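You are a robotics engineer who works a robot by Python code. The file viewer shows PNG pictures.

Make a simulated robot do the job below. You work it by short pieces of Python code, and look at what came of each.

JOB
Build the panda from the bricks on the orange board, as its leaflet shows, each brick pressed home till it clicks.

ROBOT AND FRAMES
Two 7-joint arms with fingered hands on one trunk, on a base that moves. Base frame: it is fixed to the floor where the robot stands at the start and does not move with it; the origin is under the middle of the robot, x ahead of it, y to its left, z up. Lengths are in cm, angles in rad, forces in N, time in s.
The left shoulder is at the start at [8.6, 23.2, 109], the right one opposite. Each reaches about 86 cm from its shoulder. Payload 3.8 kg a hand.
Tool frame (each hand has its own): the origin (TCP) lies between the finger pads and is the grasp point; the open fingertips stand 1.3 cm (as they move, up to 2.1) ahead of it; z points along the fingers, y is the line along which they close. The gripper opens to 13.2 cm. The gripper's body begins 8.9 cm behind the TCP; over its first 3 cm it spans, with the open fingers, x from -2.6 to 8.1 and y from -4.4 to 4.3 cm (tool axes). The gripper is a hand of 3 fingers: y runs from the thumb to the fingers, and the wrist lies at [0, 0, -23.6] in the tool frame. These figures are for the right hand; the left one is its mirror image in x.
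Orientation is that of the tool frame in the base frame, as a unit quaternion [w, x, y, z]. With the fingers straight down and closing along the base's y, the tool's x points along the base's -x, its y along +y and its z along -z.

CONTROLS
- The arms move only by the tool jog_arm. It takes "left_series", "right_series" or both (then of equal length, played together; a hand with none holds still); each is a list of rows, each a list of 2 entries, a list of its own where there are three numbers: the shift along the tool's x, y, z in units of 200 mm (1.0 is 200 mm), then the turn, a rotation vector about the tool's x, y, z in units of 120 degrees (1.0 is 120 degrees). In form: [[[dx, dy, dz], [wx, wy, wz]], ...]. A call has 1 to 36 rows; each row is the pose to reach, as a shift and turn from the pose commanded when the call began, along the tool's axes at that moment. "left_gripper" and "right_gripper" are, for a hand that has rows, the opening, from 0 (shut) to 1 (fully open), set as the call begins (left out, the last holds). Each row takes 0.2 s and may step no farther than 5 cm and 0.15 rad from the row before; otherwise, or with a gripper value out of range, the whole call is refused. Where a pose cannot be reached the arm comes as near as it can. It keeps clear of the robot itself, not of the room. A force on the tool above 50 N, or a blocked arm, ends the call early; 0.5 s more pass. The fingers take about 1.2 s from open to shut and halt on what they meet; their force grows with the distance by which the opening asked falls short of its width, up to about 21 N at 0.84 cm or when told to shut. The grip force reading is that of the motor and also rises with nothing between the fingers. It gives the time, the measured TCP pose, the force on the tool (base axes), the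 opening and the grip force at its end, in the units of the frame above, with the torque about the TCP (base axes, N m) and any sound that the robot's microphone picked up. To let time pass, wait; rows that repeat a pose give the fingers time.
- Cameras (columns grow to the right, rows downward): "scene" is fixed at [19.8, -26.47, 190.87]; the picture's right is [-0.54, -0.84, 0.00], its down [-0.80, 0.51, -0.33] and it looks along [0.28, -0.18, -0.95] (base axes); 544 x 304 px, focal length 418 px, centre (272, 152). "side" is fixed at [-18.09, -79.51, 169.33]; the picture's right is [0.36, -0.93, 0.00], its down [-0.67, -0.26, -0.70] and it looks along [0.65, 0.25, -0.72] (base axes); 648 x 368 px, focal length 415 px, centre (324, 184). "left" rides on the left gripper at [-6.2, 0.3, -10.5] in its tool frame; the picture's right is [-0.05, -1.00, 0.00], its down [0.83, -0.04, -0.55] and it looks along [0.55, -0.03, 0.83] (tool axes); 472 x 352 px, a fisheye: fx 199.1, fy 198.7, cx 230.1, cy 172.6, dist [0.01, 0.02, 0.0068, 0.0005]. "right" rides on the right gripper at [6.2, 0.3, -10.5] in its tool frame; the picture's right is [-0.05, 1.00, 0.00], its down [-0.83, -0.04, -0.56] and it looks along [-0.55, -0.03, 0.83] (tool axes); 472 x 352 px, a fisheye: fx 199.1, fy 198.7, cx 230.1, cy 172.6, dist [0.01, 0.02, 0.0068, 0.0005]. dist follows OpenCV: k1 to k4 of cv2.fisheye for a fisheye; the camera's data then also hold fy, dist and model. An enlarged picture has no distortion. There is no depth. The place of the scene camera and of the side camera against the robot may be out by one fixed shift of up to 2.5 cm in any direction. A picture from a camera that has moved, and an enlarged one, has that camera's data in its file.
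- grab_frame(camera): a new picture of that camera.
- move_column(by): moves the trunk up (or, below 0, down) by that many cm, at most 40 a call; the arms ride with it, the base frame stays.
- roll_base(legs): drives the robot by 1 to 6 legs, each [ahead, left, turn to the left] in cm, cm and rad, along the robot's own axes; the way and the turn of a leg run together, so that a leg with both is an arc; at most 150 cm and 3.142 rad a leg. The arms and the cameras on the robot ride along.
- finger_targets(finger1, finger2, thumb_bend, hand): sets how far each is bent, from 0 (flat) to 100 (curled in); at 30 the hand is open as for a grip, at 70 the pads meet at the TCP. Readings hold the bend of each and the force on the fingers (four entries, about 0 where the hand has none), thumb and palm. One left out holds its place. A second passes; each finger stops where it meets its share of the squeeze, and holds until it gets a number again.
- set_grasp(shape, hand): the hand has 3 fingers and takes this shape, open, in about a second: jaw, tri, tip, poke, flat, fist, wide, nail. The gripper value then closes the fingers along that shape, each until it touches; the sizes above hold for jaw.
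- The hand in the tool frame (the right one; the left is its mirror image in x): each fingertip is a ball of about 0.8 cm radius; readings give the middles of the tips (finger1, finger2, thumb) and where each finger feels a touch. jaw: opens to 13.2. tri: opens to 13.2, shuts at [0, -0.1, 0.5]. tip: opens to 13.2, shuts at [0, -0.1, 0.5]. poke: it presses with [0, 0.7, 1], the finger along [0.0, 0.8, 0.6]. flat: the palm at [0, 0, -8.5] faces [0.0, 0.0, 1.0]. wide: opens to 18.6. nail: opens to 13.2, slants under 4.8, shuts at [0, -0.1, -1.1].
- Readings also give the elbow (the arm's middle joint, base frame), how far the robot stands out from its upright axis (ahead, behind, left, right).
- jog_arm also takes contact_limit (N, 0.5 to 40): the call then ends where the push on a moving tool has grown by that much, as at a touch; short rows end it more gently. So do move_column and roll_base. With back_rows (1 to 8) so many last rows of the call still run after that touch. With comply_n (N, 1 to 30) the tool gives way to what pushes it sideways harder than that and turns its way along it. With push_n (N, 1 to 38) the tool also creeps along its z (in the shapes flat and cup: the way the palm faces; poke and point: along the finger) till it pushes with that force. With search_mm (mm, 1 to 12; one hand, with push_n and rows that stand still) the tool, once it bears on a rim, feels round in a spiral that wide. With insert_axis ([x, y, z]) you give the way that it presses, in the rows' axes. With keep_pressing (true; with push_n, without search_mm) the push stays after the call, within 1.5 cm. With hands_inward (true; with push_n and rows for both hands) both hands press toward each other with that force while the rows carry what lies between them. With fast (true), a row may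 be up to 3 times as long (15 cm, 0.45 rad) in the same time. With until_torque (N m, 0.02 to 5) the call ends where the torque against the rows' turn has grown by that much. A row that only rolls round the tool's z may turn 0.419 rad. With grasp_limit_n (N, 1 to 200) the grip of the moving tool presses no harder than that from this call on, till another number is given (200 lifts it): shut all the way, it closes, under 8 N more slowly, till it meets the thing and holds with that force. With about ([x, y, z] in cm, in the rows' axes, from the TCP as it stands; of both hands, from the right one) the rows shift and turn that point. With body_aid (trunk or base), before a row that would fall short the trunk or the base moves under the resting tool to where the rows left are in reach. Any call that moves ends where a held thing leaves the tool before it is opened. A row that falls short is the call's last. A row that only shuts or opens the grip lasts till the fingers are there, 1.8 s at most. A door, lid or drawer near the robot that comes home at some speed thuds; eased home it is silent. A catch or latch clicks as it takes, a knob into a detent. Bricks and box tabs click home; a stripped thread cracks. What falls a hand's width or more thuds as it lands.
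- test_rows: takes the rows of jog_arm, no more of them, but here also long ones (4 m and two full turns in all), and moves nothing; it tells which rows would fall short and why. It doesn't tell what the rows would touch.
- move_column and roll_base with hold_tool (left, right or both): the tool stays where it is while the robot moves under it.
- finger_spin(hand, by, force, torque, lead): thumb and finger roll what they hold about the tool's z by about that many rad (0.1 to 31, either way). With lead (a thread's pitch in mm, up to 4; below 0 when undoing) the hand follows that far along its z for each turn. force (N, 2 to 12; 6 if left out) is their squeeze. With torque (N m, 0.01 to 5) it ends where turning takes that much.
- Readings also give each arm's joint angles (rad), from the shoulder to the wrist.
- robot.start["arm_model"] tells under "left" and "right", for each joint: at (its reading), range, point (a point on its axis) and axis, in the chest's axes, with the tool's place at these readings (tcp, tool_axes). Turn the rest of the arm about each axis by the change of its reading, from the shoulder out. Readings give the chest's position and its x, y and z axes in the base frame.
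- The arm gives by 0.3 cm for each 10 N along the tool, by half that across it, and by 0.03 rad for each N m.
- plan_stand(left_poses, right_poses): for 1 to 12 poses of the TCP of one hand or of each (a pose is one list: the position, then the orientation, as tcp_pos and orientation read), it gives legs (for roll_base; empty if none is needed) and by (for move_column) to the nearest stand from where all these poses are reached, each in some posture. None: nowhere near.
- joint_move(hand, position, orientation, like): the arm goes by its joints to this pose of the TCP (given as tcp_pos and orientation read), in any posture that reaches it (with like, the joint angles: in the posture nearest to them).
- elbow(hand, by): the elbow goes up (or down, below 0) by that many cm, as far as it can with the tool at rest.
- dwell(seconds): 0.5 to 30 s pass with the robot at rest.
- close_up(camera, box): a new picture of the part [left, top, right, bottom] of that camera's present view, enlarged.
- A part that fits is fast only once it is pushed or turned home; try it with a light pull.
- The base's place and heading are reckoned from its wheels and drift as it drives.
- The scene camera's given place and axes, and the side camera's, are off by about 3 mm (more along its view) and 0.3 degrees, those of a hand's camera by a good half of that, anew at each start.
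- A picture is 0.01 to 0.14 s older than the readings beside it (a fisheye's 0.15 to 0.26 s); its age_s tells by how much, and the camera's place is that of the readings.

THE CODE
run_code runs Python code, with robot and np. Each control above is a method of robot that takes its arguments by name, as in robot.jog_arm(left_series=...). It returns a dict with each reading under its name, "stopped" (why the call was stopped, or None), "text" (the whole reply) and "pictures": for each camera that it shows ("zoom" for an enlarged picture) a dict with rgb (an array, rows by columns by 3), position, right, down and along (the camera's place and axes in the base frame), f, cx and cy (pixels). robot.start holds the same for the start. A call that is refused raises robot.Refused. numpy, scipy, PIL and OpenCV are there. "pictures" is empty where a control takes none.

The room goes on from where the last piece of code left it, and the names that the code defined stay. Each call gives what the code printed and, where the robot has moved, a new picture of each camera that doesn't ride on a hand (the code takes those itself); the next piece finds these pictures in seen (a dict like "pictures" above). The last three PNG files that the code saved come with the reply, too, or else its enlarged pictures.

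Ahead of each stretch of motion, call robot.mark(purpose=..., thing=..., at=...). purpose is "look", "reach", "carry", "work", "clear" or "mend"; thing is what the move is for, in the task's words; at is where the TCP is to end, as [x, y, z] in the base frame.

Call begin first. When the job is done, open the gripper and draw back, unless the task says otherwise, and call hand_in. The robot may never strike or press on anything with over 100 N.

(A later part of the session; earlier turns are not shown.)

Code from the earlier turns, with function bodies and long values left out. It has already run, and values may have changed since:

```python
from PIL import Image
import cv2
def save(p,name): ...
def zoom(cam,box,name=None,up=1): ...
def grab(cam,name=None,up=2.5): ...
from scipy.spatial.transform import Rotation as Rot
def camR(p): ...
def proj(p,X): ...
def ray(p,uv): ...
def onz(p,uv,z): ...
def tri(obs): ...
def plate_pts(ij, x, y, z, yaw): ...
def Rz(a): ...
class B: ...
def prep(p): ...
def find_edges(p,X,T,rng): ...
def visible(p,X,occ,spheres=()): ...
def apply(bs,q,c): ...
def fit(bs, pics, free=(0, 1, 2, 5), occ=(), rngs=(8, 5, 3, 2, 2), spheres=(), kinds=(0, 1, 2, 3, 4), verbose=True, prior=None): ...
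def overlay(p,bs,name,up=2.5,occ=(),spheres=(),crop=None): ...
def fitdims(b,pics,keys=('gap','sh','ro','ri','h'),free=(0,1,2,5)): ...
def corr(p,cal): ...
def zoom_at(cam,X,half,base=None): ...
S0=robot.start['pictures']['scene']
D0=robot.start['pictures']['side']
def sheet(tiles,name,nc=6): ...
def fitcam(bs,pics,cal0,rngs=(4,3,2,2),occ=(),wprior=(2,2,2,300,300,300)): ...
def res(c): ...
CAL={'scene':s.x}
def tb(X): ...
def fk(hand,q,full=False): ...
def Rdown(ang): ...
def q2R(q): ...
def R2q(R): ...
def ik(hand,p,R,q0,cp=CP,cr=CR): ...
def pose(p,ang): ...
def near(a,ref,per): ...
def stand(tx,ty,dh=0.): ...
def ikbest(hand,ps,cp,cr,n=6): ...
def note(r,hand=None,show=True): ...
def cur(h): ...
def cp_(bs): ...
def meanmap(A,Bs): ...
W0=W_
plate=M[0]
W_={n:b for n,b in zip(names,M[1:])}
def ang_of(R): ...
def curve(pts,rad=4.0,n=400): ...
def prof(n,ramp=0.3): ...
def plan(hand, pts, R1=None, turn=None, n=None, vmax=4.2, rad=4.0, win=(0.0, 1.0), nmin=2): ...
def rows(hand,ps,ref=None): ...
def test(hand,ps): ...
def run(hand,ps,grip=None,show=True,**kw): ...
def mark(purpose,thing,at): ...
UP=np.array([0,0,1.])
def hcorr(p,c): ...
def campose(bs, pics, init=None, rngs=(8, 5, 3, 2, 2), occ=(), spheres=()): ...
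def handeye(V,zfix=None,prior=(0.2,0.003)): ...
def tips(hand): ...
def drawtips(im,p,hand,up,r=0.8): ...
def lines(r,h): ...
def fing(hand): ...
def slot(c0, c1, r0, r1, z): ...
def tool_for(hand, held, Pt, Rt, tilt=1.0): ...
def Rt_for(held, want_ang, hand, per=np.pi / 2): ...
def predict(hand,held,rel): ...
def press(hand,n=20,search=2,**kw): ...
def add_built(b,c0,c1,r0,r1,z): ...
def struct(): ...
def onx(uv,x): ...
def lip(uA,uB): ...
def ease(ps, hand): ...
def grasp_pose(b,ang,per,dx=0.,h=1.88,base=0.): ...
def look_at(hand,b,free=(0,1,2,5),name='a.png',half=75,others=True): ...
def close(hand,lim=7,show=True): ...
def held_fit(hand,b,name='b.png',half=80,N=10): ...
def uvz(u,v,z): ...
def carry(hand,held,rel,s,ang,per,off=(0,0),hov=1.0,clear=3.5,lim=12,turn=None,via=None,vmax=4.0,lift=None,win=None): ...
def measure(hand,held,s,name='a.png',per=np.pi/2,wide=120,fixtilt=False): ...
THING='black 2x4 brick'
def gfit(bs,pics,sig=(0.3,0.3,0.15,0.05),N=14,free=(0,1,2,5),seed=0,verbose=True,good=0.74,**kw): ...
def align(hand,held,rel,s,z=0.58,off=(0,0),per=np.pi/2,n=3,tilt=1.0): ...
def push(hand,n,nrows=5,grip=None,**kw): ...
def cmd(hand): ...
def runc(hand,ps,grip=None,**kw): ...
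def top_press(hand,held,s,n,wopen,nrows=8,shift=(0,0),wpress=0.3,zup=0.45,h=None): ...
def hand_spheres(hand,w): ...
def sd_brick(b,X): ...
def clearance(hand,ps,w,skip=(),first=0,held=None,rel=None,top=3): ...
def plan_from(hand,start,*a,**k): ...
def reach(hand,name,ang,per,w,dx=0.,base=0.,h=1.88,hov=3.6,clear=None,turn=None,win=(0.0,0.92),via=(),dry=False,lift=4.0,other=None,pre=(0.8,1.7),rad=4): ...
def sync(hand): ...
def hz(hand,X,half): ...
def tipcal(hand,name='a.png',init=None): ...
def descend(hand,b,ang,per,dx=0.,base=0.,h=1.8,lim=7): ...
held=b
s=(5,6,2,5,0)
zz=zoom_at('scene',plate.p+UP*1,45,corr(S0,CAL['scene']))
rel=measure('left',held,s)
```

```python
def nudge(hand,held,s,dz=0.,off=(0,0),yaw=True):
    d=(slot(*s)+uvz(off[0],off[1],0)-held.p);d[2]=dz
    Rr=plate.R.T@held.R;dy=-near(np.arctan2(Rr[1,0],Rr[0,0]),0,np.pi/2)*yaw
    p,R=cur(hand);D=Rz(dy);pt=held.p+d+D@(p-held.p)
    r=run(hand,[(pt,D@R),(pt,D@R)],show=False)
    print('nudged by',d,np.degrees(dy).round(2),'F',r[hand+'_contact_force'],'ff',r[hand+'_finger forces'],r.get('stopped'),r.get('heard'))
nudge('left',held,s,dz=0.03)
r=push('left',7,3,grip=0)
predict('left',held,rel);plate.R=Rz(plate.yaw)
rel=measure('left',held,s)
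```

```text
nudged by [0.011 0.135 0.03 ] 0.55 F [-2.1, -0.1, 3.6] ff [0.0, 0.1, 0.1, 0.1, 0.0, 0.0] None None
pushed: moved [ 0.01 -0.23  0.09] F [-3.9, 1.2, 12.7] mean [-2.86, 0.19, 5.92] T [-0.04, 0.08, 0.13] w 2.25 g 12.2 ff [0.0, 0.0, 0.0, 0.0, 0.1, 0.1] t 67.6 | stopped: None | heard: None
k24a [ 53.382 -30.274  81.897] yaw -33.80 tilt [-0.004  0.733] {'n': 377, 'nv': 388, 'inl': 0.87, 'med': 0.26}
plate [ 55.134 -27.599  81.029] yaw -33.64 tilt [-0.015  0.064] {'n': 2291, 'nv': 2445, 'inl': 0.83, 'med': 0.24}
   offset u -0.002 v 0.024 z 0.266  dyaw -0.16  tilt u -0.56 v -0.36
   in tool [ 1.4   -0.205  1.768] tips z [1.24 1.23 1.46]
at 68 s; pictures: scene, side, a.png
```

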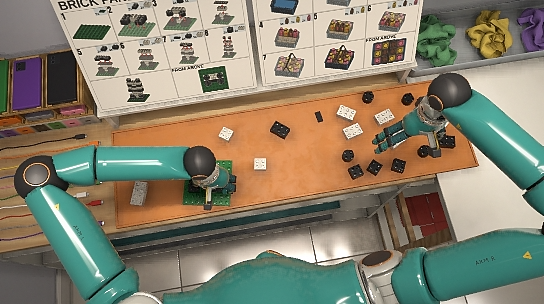

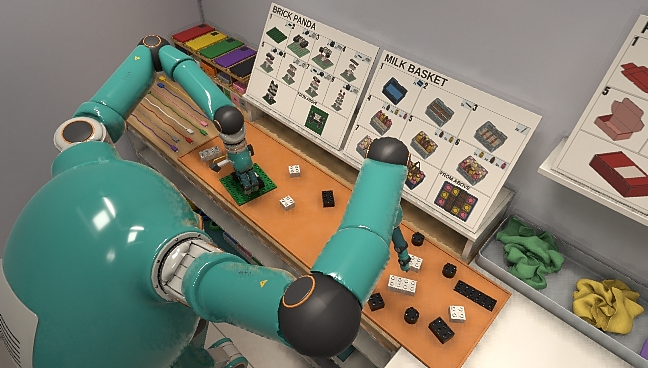

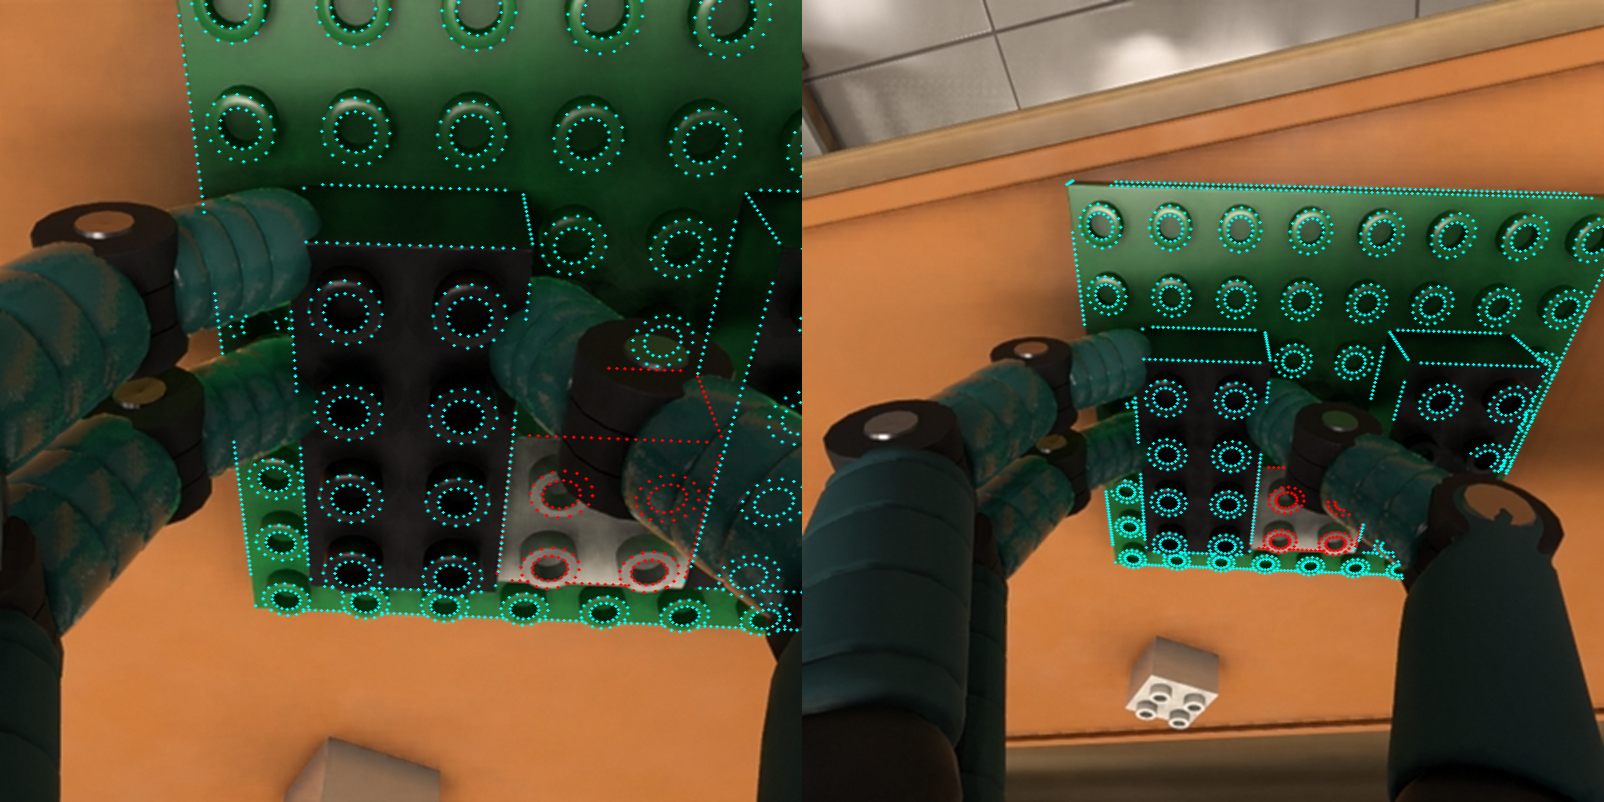

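```python
def release_up(hand,held,s,wopen,shift=(0,0),margin=0.75,rest=0.38):
    p,R=cur(hand);Rv=Rdown(ang_of(R))
    top=slot(*s)+uvz(shift[0],shift[1],0)+UP*(rest+held.h+(0.43 if held.studs else 0)+1.3+margin)
    mark('work',THING,top-UP*(margin+rest+0.3))
    ps=[(p+UP*0.03,R),(p+UP*0.12,R)]+ease(plan(hand,[np.r_[p[:2],top[2]-0.5],top],Rv,n=3,rad=1.2),hand)
    r=runc(hand,ps,grip=wopen/13.2)
    print('released: p',r[hand+'_tcp_pos'],'want',top,'F',r[hand+'_contact_force'],'w',r[hand+'_width'],r.get('stopped'),r.get('heard'))
    held.p=slot(*s)+UP*rest;Rr=plate.R.T@held.R;held.R=plate.R@Rz(near(0,np.arctan2(Rr[1,0],Rr[0,0]),np.pi/2))
def check(hand,held,s,name='a.png',wide=120):
    z=hz(hand,held.p+UP,80);z2=hz(hand,slot(*s),wide);sp=fing(hand)
    plate.R=Rz(plate.yaw);S=struct();old=plate.copy()
    gfit(S,[z2],free=(0,1,2,5),spheres=sp,occ=[held],sig=(0.25,0.25,0.15,0.02),N=6,verbose=False)
    fit(S,[z,z2],free=range(6),spheres=sp,occ=[held],rngs=(3,2,2));plate.p=S[0].p;plate.R=S[0].R
    held.p=plate.p+plate.R@old.R.T@(held.p-old.p);held.R=plate.R@old.R.T@held.R
    gfit(held,z,free=range(6),spheres=sp,sig=(0.08,0.08,0.2,0.02),N=6)
    if name: Image.fromarray(np.hstack([overlay(z,S+[held],None,up=1.7,spheres=sp),overlay(z2,S+[held],None,up=1.7,spheres=sp)])).save(name)
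    d=(held.p-slot(*s))@plate.R;t=np.degrees(plate.R.T@held.R[:,2]);Rr=plate.R.T@held.R
    gap=cur(hand)[0][2]-1.3-(held.p[2]+held.h+(0.43 if held.studs else 0));q=(cur(hand)[0]-held.p)@plate.R
    print('   offset u %.3f v %.3f z %.3f  dyaw %.2f  tilt u %.2f v %.2f | tips over the studs by %.2f, tcp u %.2f v %.2f'%(-d[1],d[0],d[2],np.degrees(near(np.arctan2(Rr[1,0],Rr[0,0]),0,np.pi/2)),-t[1],t[0],gap,-q[1],q[0]))
    return np.hypot(d[0],d[1]),d[2],gap
release_up('left',held,s,3.9)
e,dz,gap=check('left',held,s)
if e<0.08 and gap>0.05:
    r=push('left',26,6,grip=0.3/13.2)
```

```text
released: p [53.28, -30.18, 86.54] want [ 53.361 -30.263  86.411] F [-0.6, 0.4, 0.1] w 3.83 None None
plate [ 55.352 -27.631  81.291] yaw -33.96 tilt [-0.009 -0.274] {'n': 3092, 'nv': 3341, 'inl': 0.76, 'med': 0.28}
k24a [ 53.565 -30.305  82.093] yaw -34.14 tilt [-1.699  2.358] {'n': 391, 'nv': 430, 'inl': 0.81, 'med': 0.26}
   offset u 0.013 v 0.009 z 0.215  dyaw -0.17  tilt u -1.24 v -2.87 | tips over the studs by 0.92, tcp u -0.04 v -0.30
pushed: moved [ 0.293  0.203 -2.029] F [3.9, 3.1, 16.1] mean [-0.05, -0.36, 9.88] T [0.08, 0.0, 0.0] w 0.56 g 8.3 ff [6.4, 2.8, 0.0, 0.1, 17.5, 0.1] t 71.9 | stopped: None | heard: click
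at 72 s; pictures: scene, side, a.png
```

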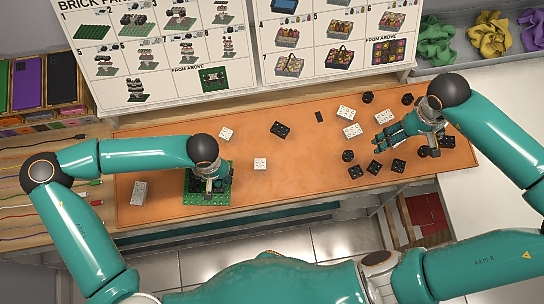

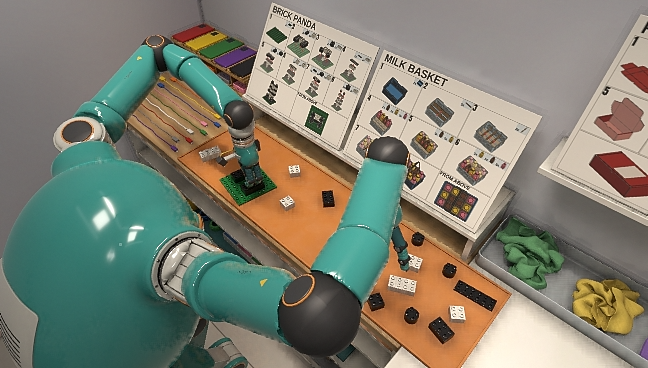

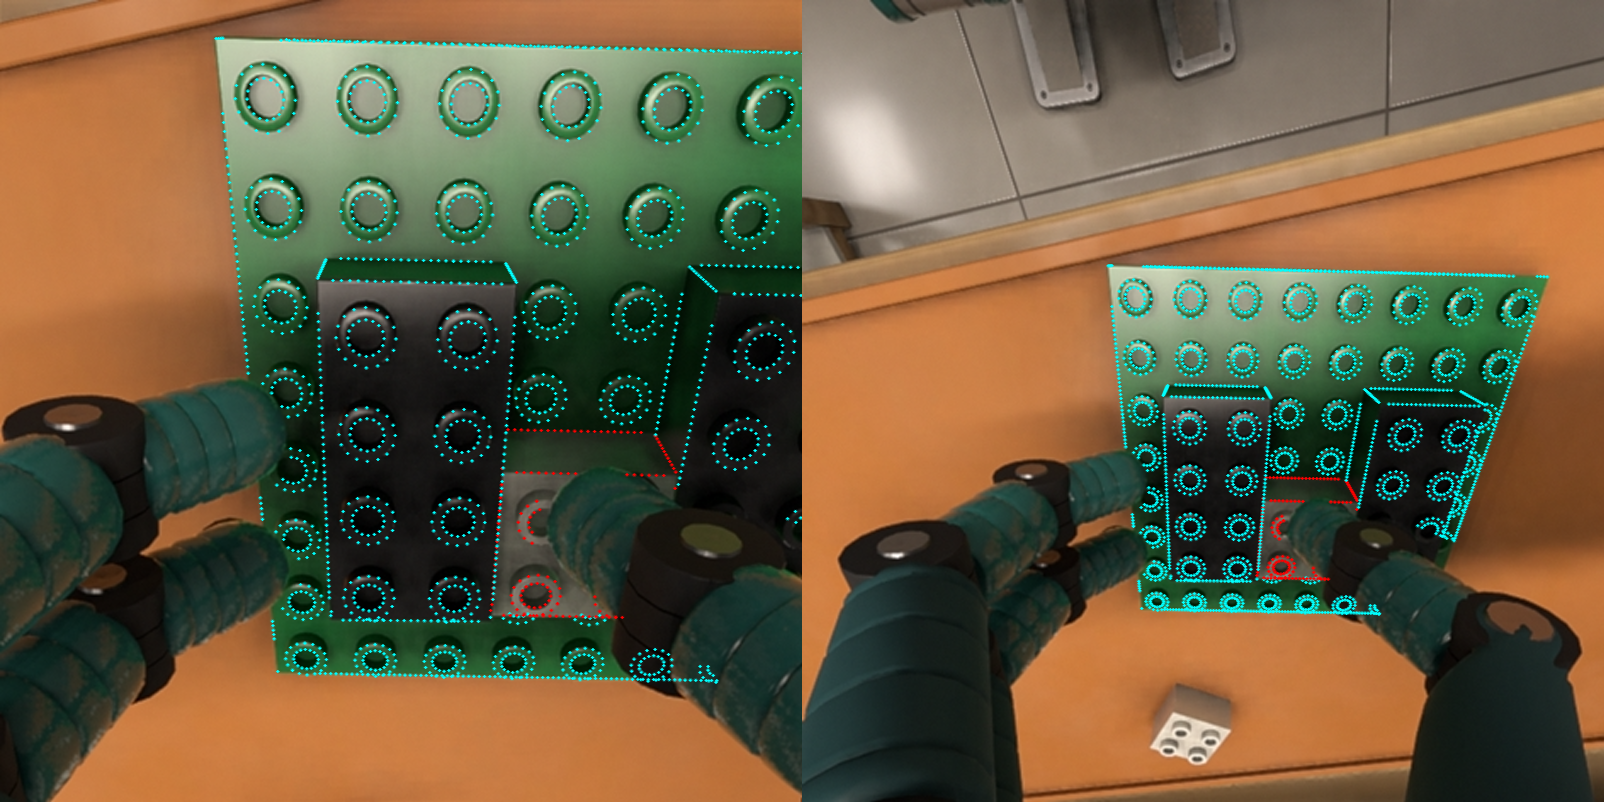

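```python
add_built(held,*s);del W_['k24a']
def ease(ps,hand):
    a=ps[-2] if len(ps)>1 else cur(hand);b=ps[-1]
    def mix(k): return (a[0]+k*(b[0]-a[0]),a[1]@Rot.from_rotvec(k*Rot.from_matrix(a[1].T@b[1]).as_rotvec()).as_matrix())
    return ps[:-1]+[mix(0.96),mix(0.995),b]
plate.p=np.array([55.2,-27.65,80.95]);plate.R=Rz(plate.yaw)
THING='white 2x4 brick'
reach('left','w24a',np.radians(230),np.pi,4.6,base=np.pi/2)
b=W_['w24a'];look_at('left',b)
def fixed_view(name='c.png',h=2,half=40):
    ims=[]
    for cam,P0 in(('side',D0),('scene',S0)):
        zz=zoom_at(cam,plate.p+UP*h,half,corr(P0,CAL[cam]));ims.append(cv2.resize(zz['rgb'],(880,500),interpolation=cv2.INTER_CUBIC))
    Image.fromarray(np.hstack(ims)).save(name)
fixed_view()
```

```text
12 rows, heading -129.2; every row is in reach
 way [('built:w22a', (2.19, 2, 0)), ('built:k24a', (2.31, 2, 9)), ('w24a', (2.38, 11, 9))]  at grasp [('built:plate', (6.53, 0, 21)), ('built:k24b', (7.66, 0, 22)), ('leaflet', (9.0, 0, 0))]
reached: p [61.95, -10.5, 86.17] want [ 62.154 -10.396  86.36 ] w 4.58 q [1.943, 1.66, -1.496, 2.236, -1.426, 1.358, 2.272] t 74.5 None None
w24a [ 61.926 -10.3    81.018] yaw -39.38 tilt [0. 0.] {'n': 415, 'nv': 430, 'inl': 0.94, 'med': 0.23}
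   moved from map [-0.259  0.058  0.138] -0.14
at 75 s; pictures: scene, side, a.png, c.png
```

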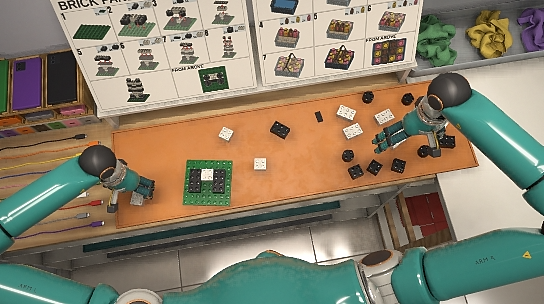

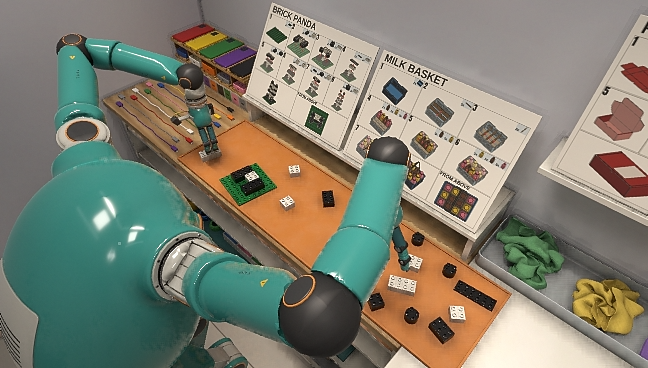

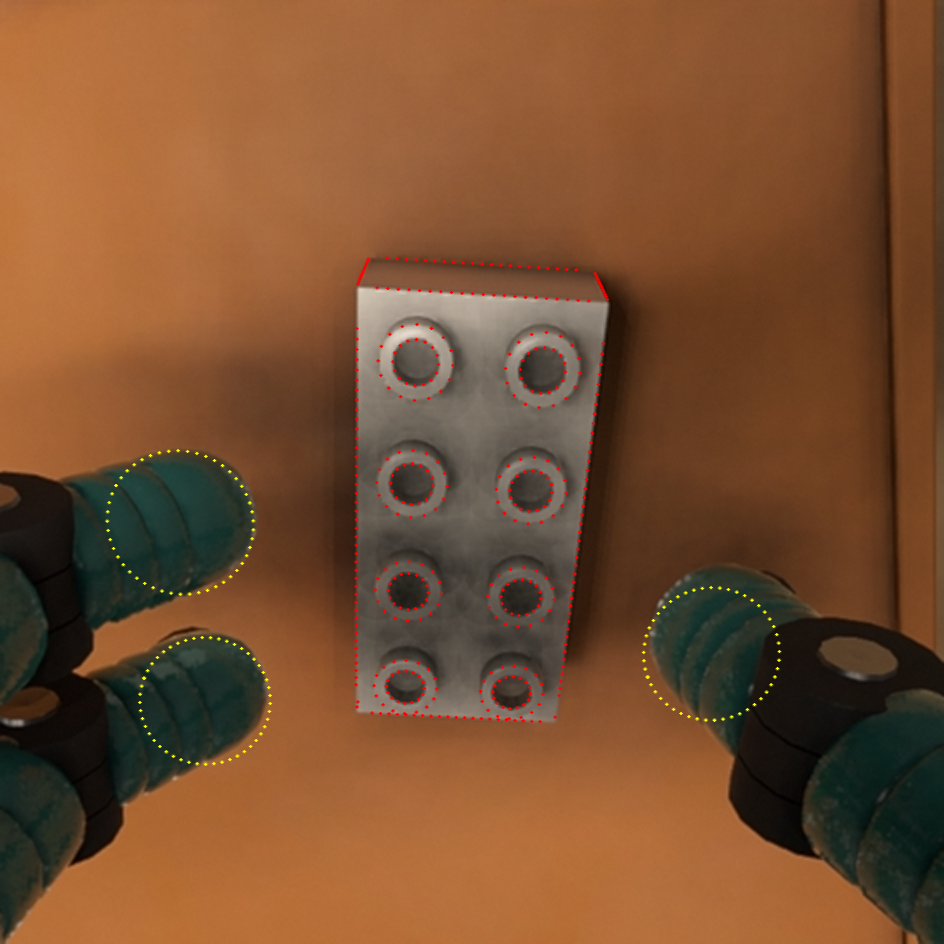

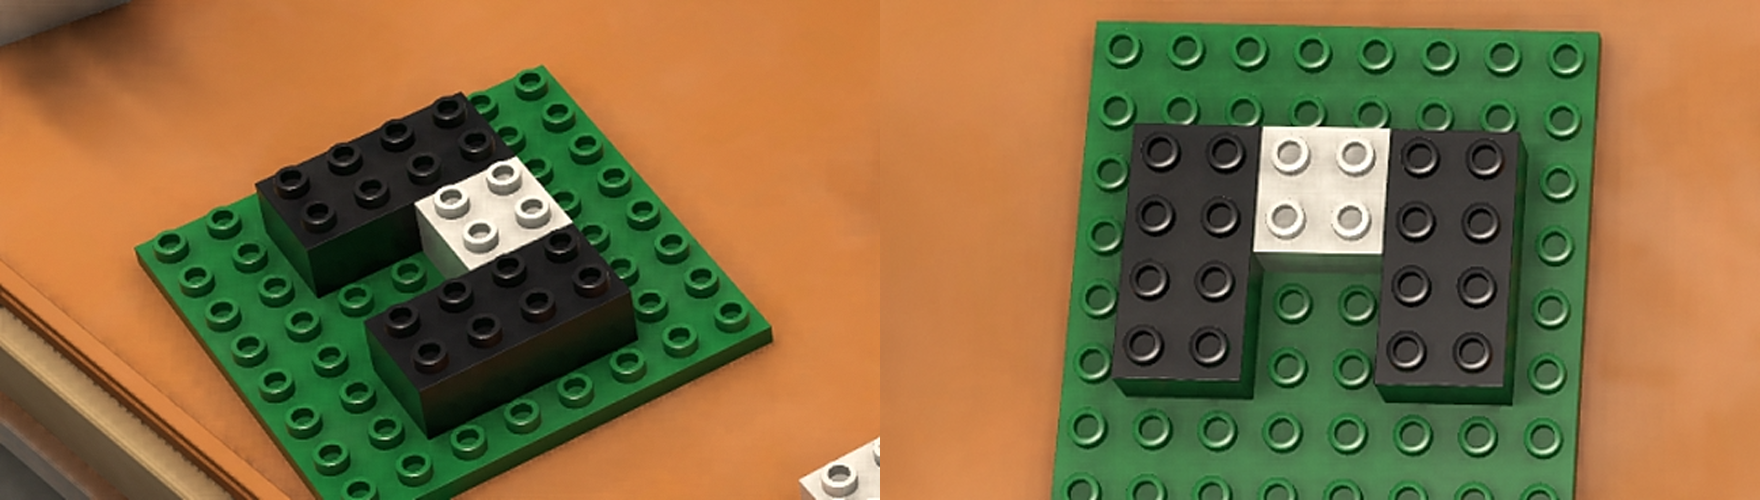

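```python
def close(hand,lim=7.5,n=2):
    r=run(hand,[cur(hand)]*n,grip=0,grasp_limit_n=lim,show=False)
    print('closed: p',r[hand+'_tcp_pos'],'F',r[hand+'_contact_force'],'w',r[hand+'_width'],'g',r[hand+'_grip_force'],'ff',r[hand+'_finger forces'],'tips',r[hand+'_fingertips'],'t',r['time_s'],r.get('stopped'),r.get('heard'))
    return r
def carry(hand,held,rel,s,ang,per,off=(0,0),hov=1.0,clear=3.5,lim=7.5,turn=None,via=None,vmax=4.0,lift=None,win=None,rad=2.0,dry=False,skip=()):
    Pt=slot(*s);Rt=Rt_for(held,ang,hand,per)
    pt,R1=tool_for(hand,held,Pt+uvz(off[0],off[1],hov),Rt)
    p,R=cur(hand);zc=pt[2]-hov+clear
    pts=[np.r_[p[:2],max(p[2]+3.5,zc) if lift is None else p[2]+lift]]+(list(via) if via is not None else [])+[np.r_[pt[:2],zc],pt]
    ps=ease(plan(hand,pts,R1,vmax=vmax,rad=rad,turn=turn,win=win or (0.12,0.85)),hand)
    t=test(hand,ps);print(len(ps),'rows to heading %.1f'%np.degrees(ang_of(R1)),clearance(hand,ps,2.2 if held.nx==2 or True else 0,skip=(held.name,)+tuple(skip),first=1,held=held,rel=rel,top=4))
    if not t.startswith('every row'): print(t);return None
    if dry: return None
    mark('carry',THING,pt-UP*hov)
    r=runc(hand,ps,grip=0,grasp_limit_n=lim)
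    print('carried: p',r[hand+'_tcp_pos'],'want',pt,'F',r[hand+'_contact_force'],'w',r[hand+'_width'],'g',r[hand+'_grip_force'],'ff',r[hand+'_finger forces'],'q',r[hand+'_joint angles'],'t',r['time_s'],r.get('stopped'),r.get('heard'))
    predict(hand,held,rel);return r
def measure(hand,held,s,name='a.png',per=np.pi/2,wide=120,fixtilt=False):
    z=hz(hand,held.p+UP,80);z2=hz(hand,slot(*s),wide)
    sp=fing(hand)
    o1=gfit(held,z,free=range(6),spheres=sp[::8]+sp[2::8],sig=(0.12,0.12,0.2,0.03),N=8)
    plate.R=Rz(plate.yaw)
    S=struct();gfit(S,[z2],free=(0,1,2,5),spheres=sp,occ=[held],sig=(0.35,0.35,0.15,0.02),N=10,verbose=False,good=0.68)
    o=fit(S,[z,z2],free=(0,1,2,5) if fixtilt else range(6),spheres=sp,occ=[held],rngs=(3,2,2));plate.p=S[0].p;plate.R=S[0].R
    if name:
        Image.fromarray(np.hstack([overlay(z,S+[held],None,up=1.7,spheres=sp[::8]),overlay(z2,S+[held],None,up=1.7,spheres=sp)])).save(name)
    d=(held.p-slot(*s))@plate.R;t=np.degrees(plate.R.T@held.R[:,2])
    Rr=plate.R.T@held.R;dy=np.degrees(near(np.arctan2(Rr[1,0],Rr[0,0]),0,np.pi/2))
    print('   offset u %.3f v %.3f z %.3f  dyaw %.2f  tilt u %.2f v %.2f'%(-d[1],d[0],d[2],dy,-t[1],t[0]))
    global MEAS;MEAS=dict(u=-d[1],v=d[0],z=d[2],yaw=dy,tilt=np.hypot(t[0],t[1]),ok=o['inl']>0.62 and o1['inl']>0.6)
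    p,R=cur(hand);rel=(R.T@(held.p-p),R.T@held.R);print('   in tool',rel[0],'tips z',((tips(hand)-held.p)@held.R)[:,2].round(2))
    return rel
rel=descend('left',b,np.radians(230),np.pi,0,np.pi/2)
held=b;s=(2,5,4,5,1.92)
if rel is not None:
    carry('left',held,rel,s,plate.yaw+np.pi,np.pi,hov=1.0,clear=2.8)
    rel=measure('left',held,s)
```

```text
down: p [62.01, -10.37, 82.9] want [ 61.895 -10.338  82.818] F [1.0, -0.7, 0.1] None None
closed: p [61.96, -10.55, 83.14] F [-1.9, -2.2, 11.5] w 1.93 g 0.0 ff [0.1, 0.1, 0.1, 0.0, 0.0, 0.0] tips [[-1.2, 2.11, 0.62], [1.22, 1.97, 0.55], [-0.04, -2.22, 0.53]] t 77.3 None None
w24a [ 61.968 -10.456  81.034] yaw -39.11 tilt [-0.318  0.129] {'n': 378, 'nv': 398, 'inl': 0.89, 'med': 0.22}
   in tool [-0.079 -0.02   2.015] tips in brick [[-1.15, -2.12, 1.39], [1.27, -2.01, 1.46], [0.07, 2.2, 1.49]]
11 rows to heading -124.7 [('built:w22a', (0.57, 9, 46)), ('built:k24b', (0.66, 10, 44)), ('built:k24a', (0.66, 10, 45)), ('built:plate', (2.49, 10, 35))]
carried: p [56.58, -28.56, 86.44] want [ 56.578 -28.609  86.485] F [1.1, 0.8, 0.1] w 0.03 g 7.8 ff [0.1, 0.0, 0.0, 0.1, 0.0, 0.0] q [2.14, 1.077, -1.524, 2.091, -1.398, 1.382, 2.813] t 79.6 None None
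w24a [ 56.815 -28.547  84.017] yaw -34.18 tilt [-2.027  0.392] {'n': 99, 'nv': 238, 'inl': 0.29, 'med': 0.42}
plate [ 55.026 -27.554  80.923] yaw -33.84 tilt [-0.086  0.002] {'n': 2815, 'nv': 2946, 'inl': 0.78, 'med': 0.31}
   offset u -0.174 v 0.443 z 0.571  dyaw -0.34  tilt u 0.76 v -1.83
   in tool [ 0.302 -0.186  2.421] tips z [2.07 1.89 2.18]
at 80 s; pictures: scene, side, b.png, a.png
```

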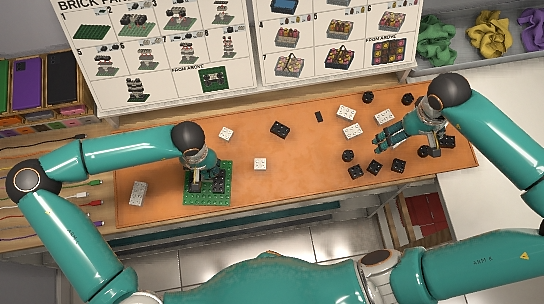

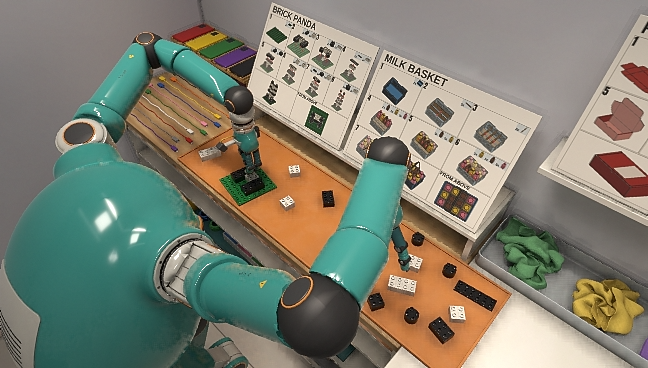

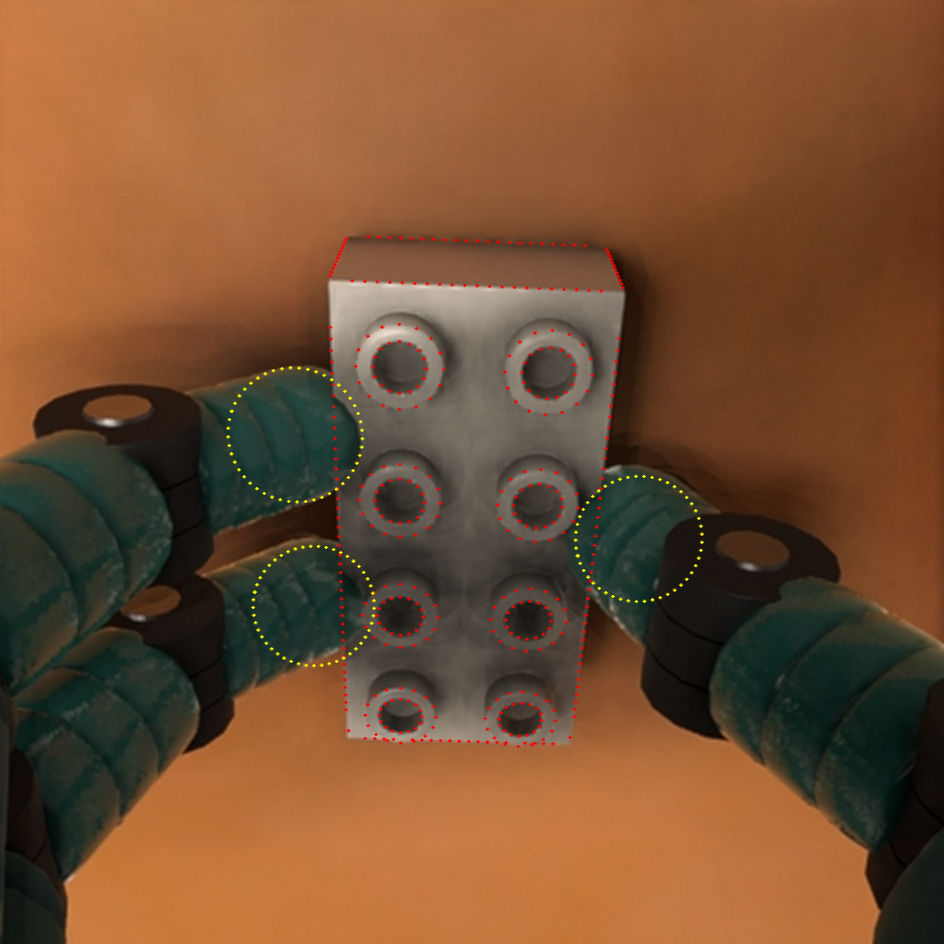

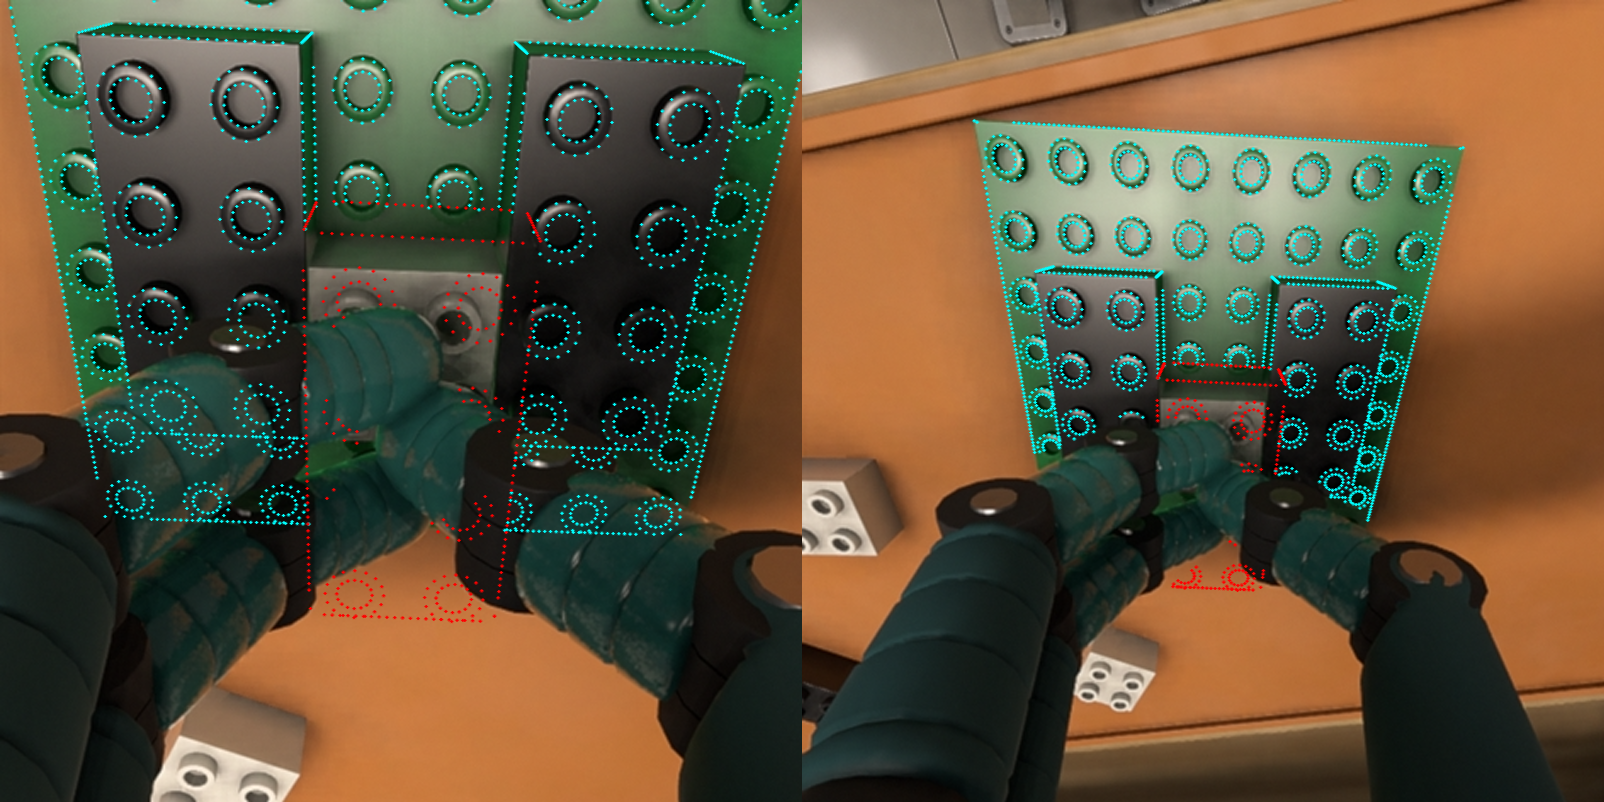

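```python
def Rt_for(held,want_ang,hand,per=np.pi/2):
    # quarter turns of the plate's axes; which one follows from the heading wanted for the tool
    d=want_ang-ang_of(cur(hand)[1]);y=near(plate.yaw,held.yaw+d,np.pi/2);return plate.R@Rz(y-plate.yaw)
b=W_['w24a'];b.p=np.array([61.93,-10.35,80.97]);b.R=Rz(np.radians(-39.2))
zz=corr(zoom_at('scene',b.p+UP,45,corr(S0,CAL['scene'])),CAL['scene']);b0=W0['w24a'].copy();gfit(b0,zz,free=(0,1,5),sig=(0.5,0.5,0,0.1))
print('shift since the start',b0.p-W0['w24a'].p,np.degrees(b0.yaw-W0['w24a'].yaw))
overlay(zz,b0,'b.png',up=2)
b.p[:2]=np.array([61.93,-10.3])+(b0.p-W0['w24a'].p)[:2];b.R=Rz(b0.yaw)
_mark=mark
def mark(purpose,thing,at):
    robot.mark(purpose='mend' if MEND else purpose,thing=thing,at=[round(float(x),2) for x in at])
MEND=True
reach('left','w24a',np.radians(230),np.pi,4.6,base=np.pi/2,pre=(),lift=0,clear=4.8,h=1.55)
look_at('left',b)
```

```text
w24a [ 62.276 -10.208  81.   ] yaw -40.57 tilt [0. 0.] {'n': 469, 'nv': 482, 'inl': 0.95, 'med': 0.21}
shift since the start [0.076 0.223 0.   ] -1.266435980627771
9 rows, heading -130.6; every row is in reach
 way [('built:k24b', (1.59, 2, 18)), ('w24a', (2.12, 8, 9)), ('built:w22a', (3.14, 2, 19))]  at grasp [('built:plate', (6.61, 0, 21)), ('built:k24b', (7.76, 0, 23)), ('leaflet', (9.0, 0, 0))]
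reached: p [62.1, -10.02, 86.14] want [ 61.974 -10.115  86.12 ] w 4.59 q [1.998, 1.691, -1.539, 2.248, -1.419, 1.349, 2.231] t 81.5 None None
w24a [ 62.02  -10.132  81.085] yaw -40.59 tilt [0. 0.] {'n': 407, 'nv': 430, 'inl': 0.91, 'med': 0.22}
   moved from map [ 0.014 -0.055  0.115] -0.02
at 82 s; pictures: scene, side, b.png, a.png
```

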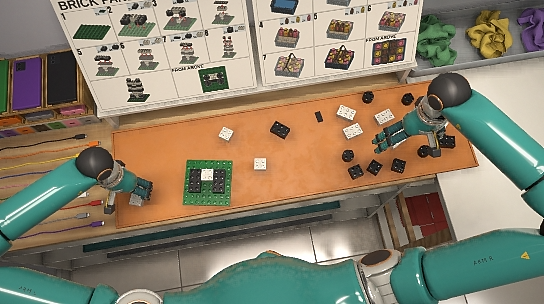

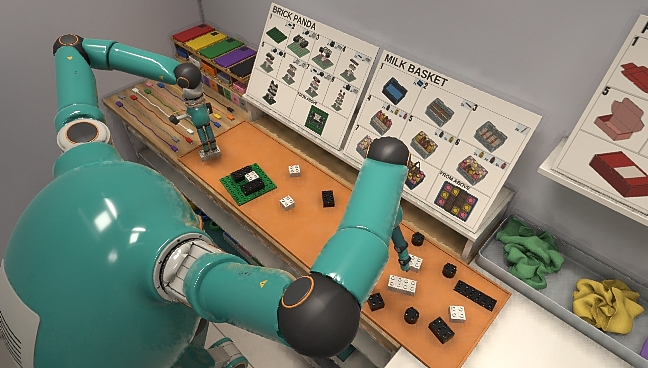

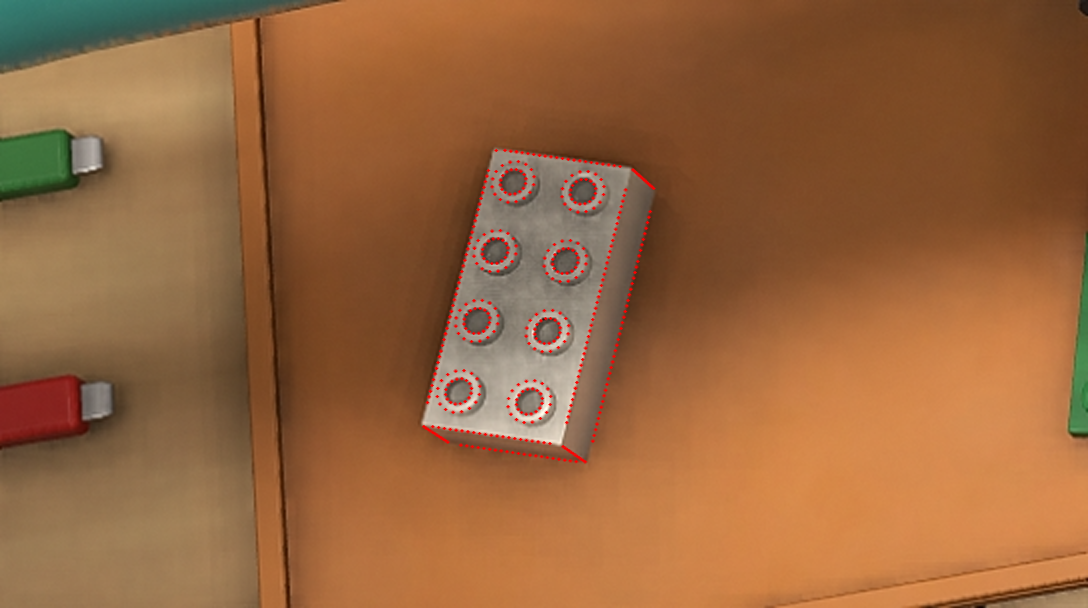

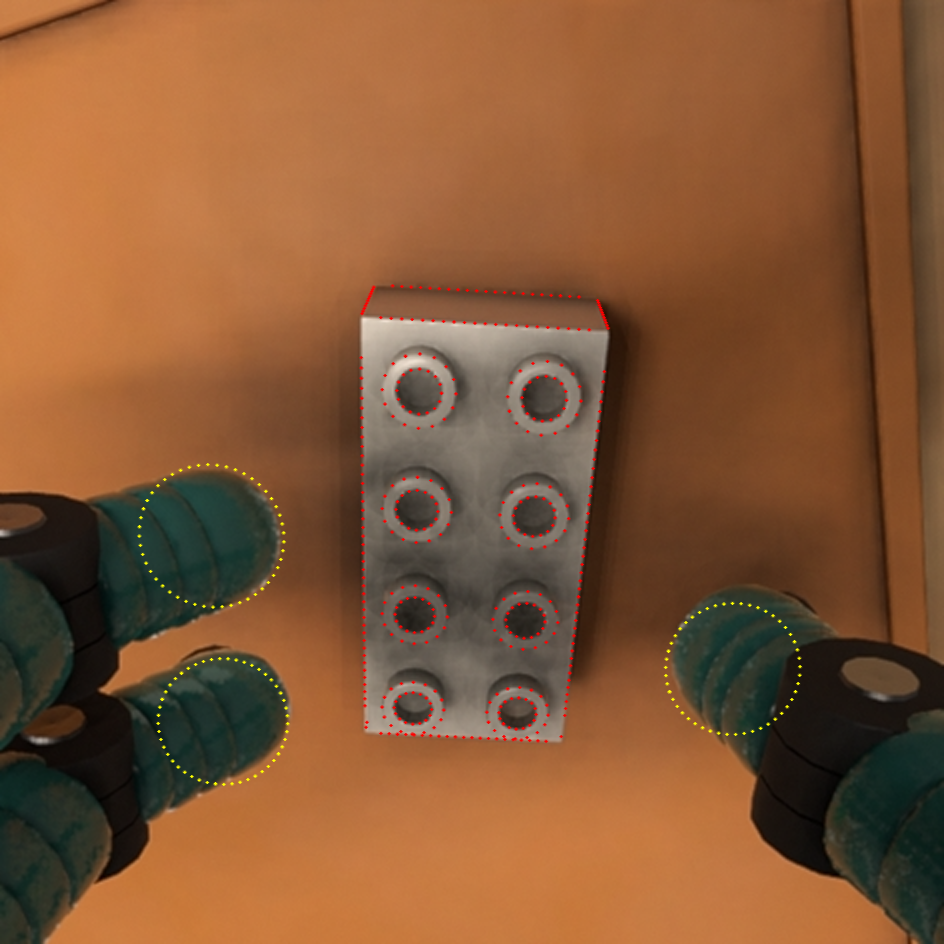

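```python
g,Rg=grasp_pose(b,np.radians(230),np.pi,0,1.55,np.pi/2)
r=run('left',ease(plan('left',[g+UP*2.0,g],Rg,n=3,rad=2),'left'))
r=run('left',[cur('left')],grip=0,grasp_limit_n=12,show=False);lines(r,'left')
rel=held_fit('left',b)
zz=zoom_at('side',b.p+UP*2,30,corr(D0,CAL['side']));Image.fromarray(cv2.resize(zz['rgb'],None,fx=2,fy=2,interpolation=cv2.INTER_CUBIC)).save('c.png')
```

```text
[82.8] left p [62.09, -10.03, 82.39] ang -130.35 lean [0.23 0.28] F [-0.4, -0.3, 0.2] T [0.04, -0.01, 0.0] w 4.59 g 0.0
   {"left joints allow a turn about the tool's z of": [5.236, -0.698]}
time_s: 84.1
left_tcp_pos: [62.03, -10.16, 82.77]
left_orientation: [-0.001, 0.938, -0.346, 0.002]
left_contact_force: [-3.3, -0.3, 13.9]
left_mean force: [-0.42, -0.19, 2.5]
left_wrist_torque: [-0.11, 0.12, -0.04]
left_width: 1.72
left_grip_force: 0.0
left_shape: jaw
left_bend: [63.0, 63.0, 64.0]
left_finger forces: [0.0, 0.0, 0.0, 0.0, 0.0, 0.1]
left_fingertips: [[-1.2, 2.05, 0.63], [1.19, 1.92, 0.66], [0.01, -2.12, 0.43]]
left_joint angles: [1.92, 1.644, -1.583, 2.243, -1.515, 1.271, 2.265]
left_elbow: [54.45, 17.68, 115.11]
left joints allow a turn about the tool's z of: [5.236, -0.698]
robot x, y, heading: [13.38, -21.83, -0.391]
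w24a [ 61.996 -10.05   81.05 ] yaw -40.53 tilt [-0.165  0.167] {'n': 388, 'nv': 413, 'inl': 0.9, 'med': 0.25}
   in tool [-0.068 -0.128  1.778] tips in brick [[-1.13, -2.18, 1.14], [1.26, -2.05, 1.11], [0.08, 1.99, 1.36]]
at 84 s; pictures: scene, side, b.png, c.png
```

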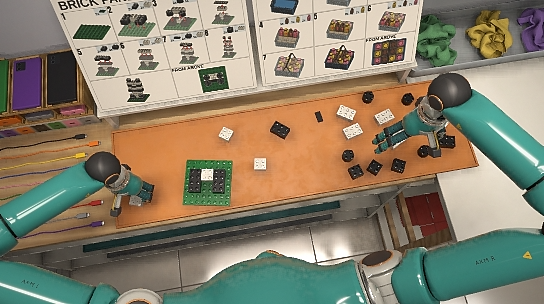

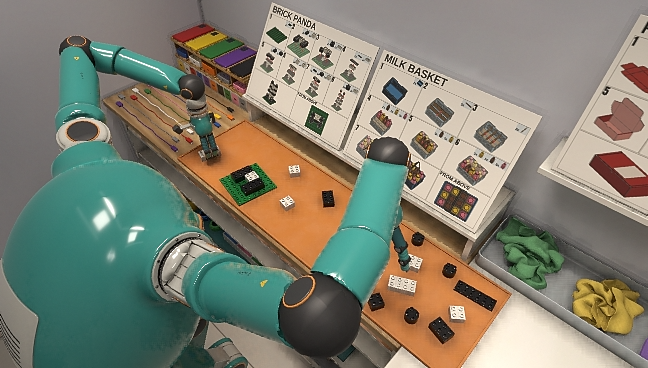

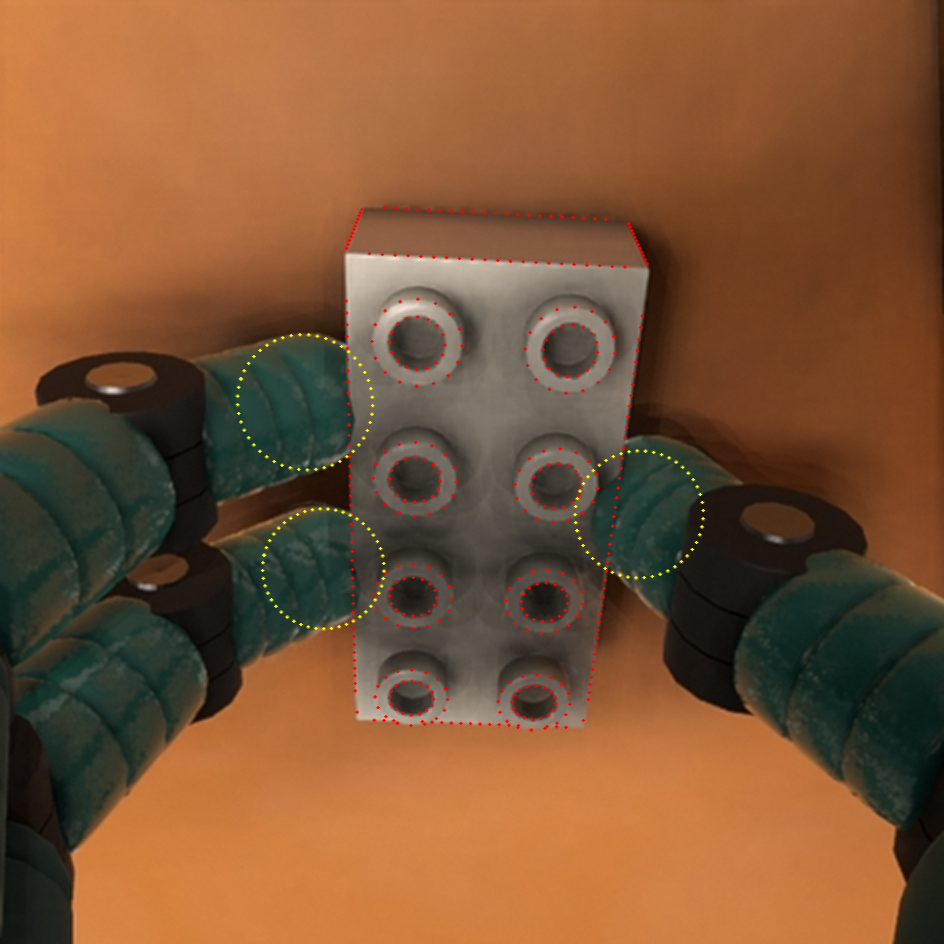

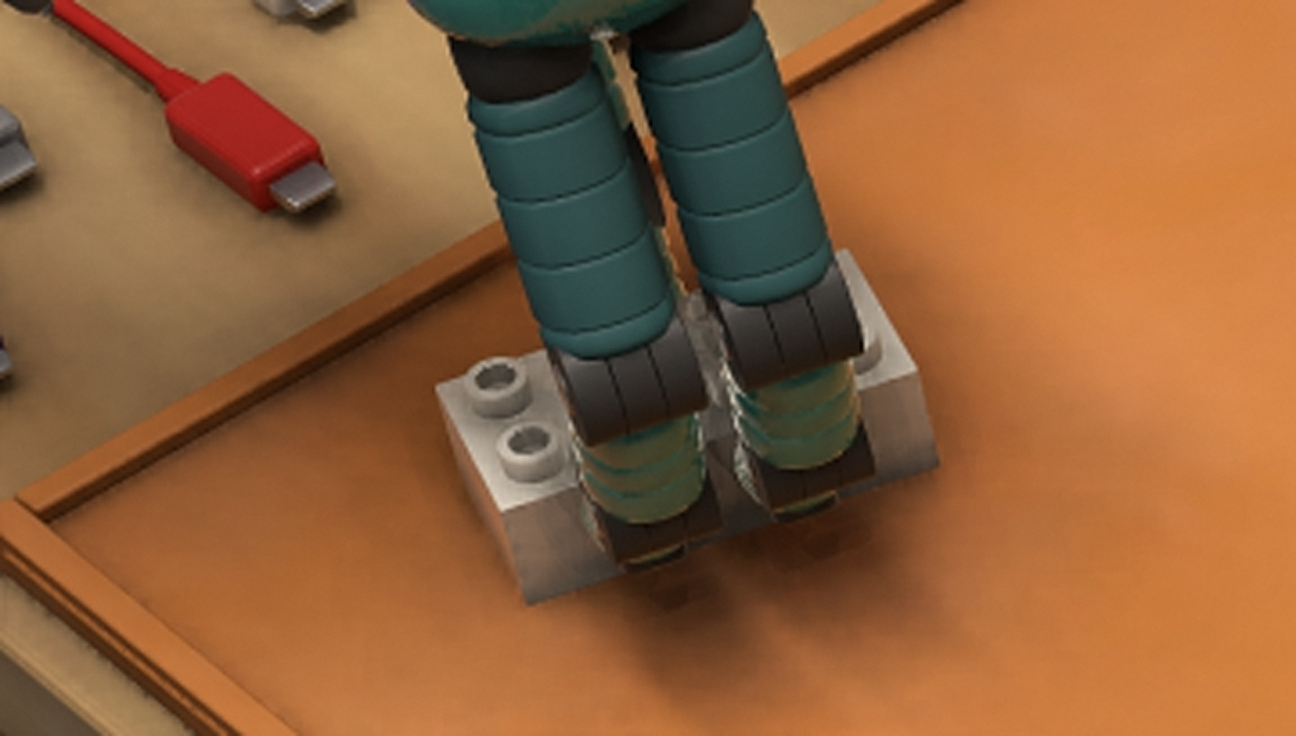

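```python
r=run('left',[cmd('left')]*1+[cur('left')],grip=0,show=False) if False else note(robot.dwell(seconds=0.5),'left',False)
lines(r,'left')
rel=held_fit('left',b)
```

```text
time_s: 84.6
left_tcp_pos: [62.13, -10.28, 82.73]
left_orientation: [-0.002, 0.939, -0.345, 0.001]
left_contact_force: [-1.4, -1.5, 1.6]
left_mean force: [-2.23, -1.41, 6.52]
left_wrist_torque: [0.06, -0.02, 0.04]
left_width: 1.79
left_grip_force: 11.2
left_shape: jaw
left_bend: [64.0, 64.0, 64.0]
left_finger forces: [3.8, 4.5, 0.0, 0.0, 8.7, 0.0]
left_fingertips: [[-1.23, 1.9, 0.52], [1.19, 1.79, 0.67], [-0.01, -2.07, 0.51]]
left_touch: [[-1.2, 1.62, 0.47], [1.13, 1.49, 0.57], [-0.07, -1.54, 0.44]]
left_joint angles: [1.916, 1.642, -1.585, 2.243, -1.517, 1.269, 2.265]
left_elbow: [54.25, 17.34, 114.85]
robot x, y, heading: [13.38, -21.82, -0.391]
w24a [62.082 -9.932 80.94 ] yaw -39.82 tilt [-0.036  0.077] {'n': 388, 'nv': 410, 'inl': 0.89, 'med': 0.25}
   in tool [-0.072 -0.207  1.735] tips in brick [[-1.18, -2.1, 1.21], [1.24, -2.02, 1.06], [0.08, 1.86, 1.23]]
at 85 s; pictures: scene, side, b.png
```

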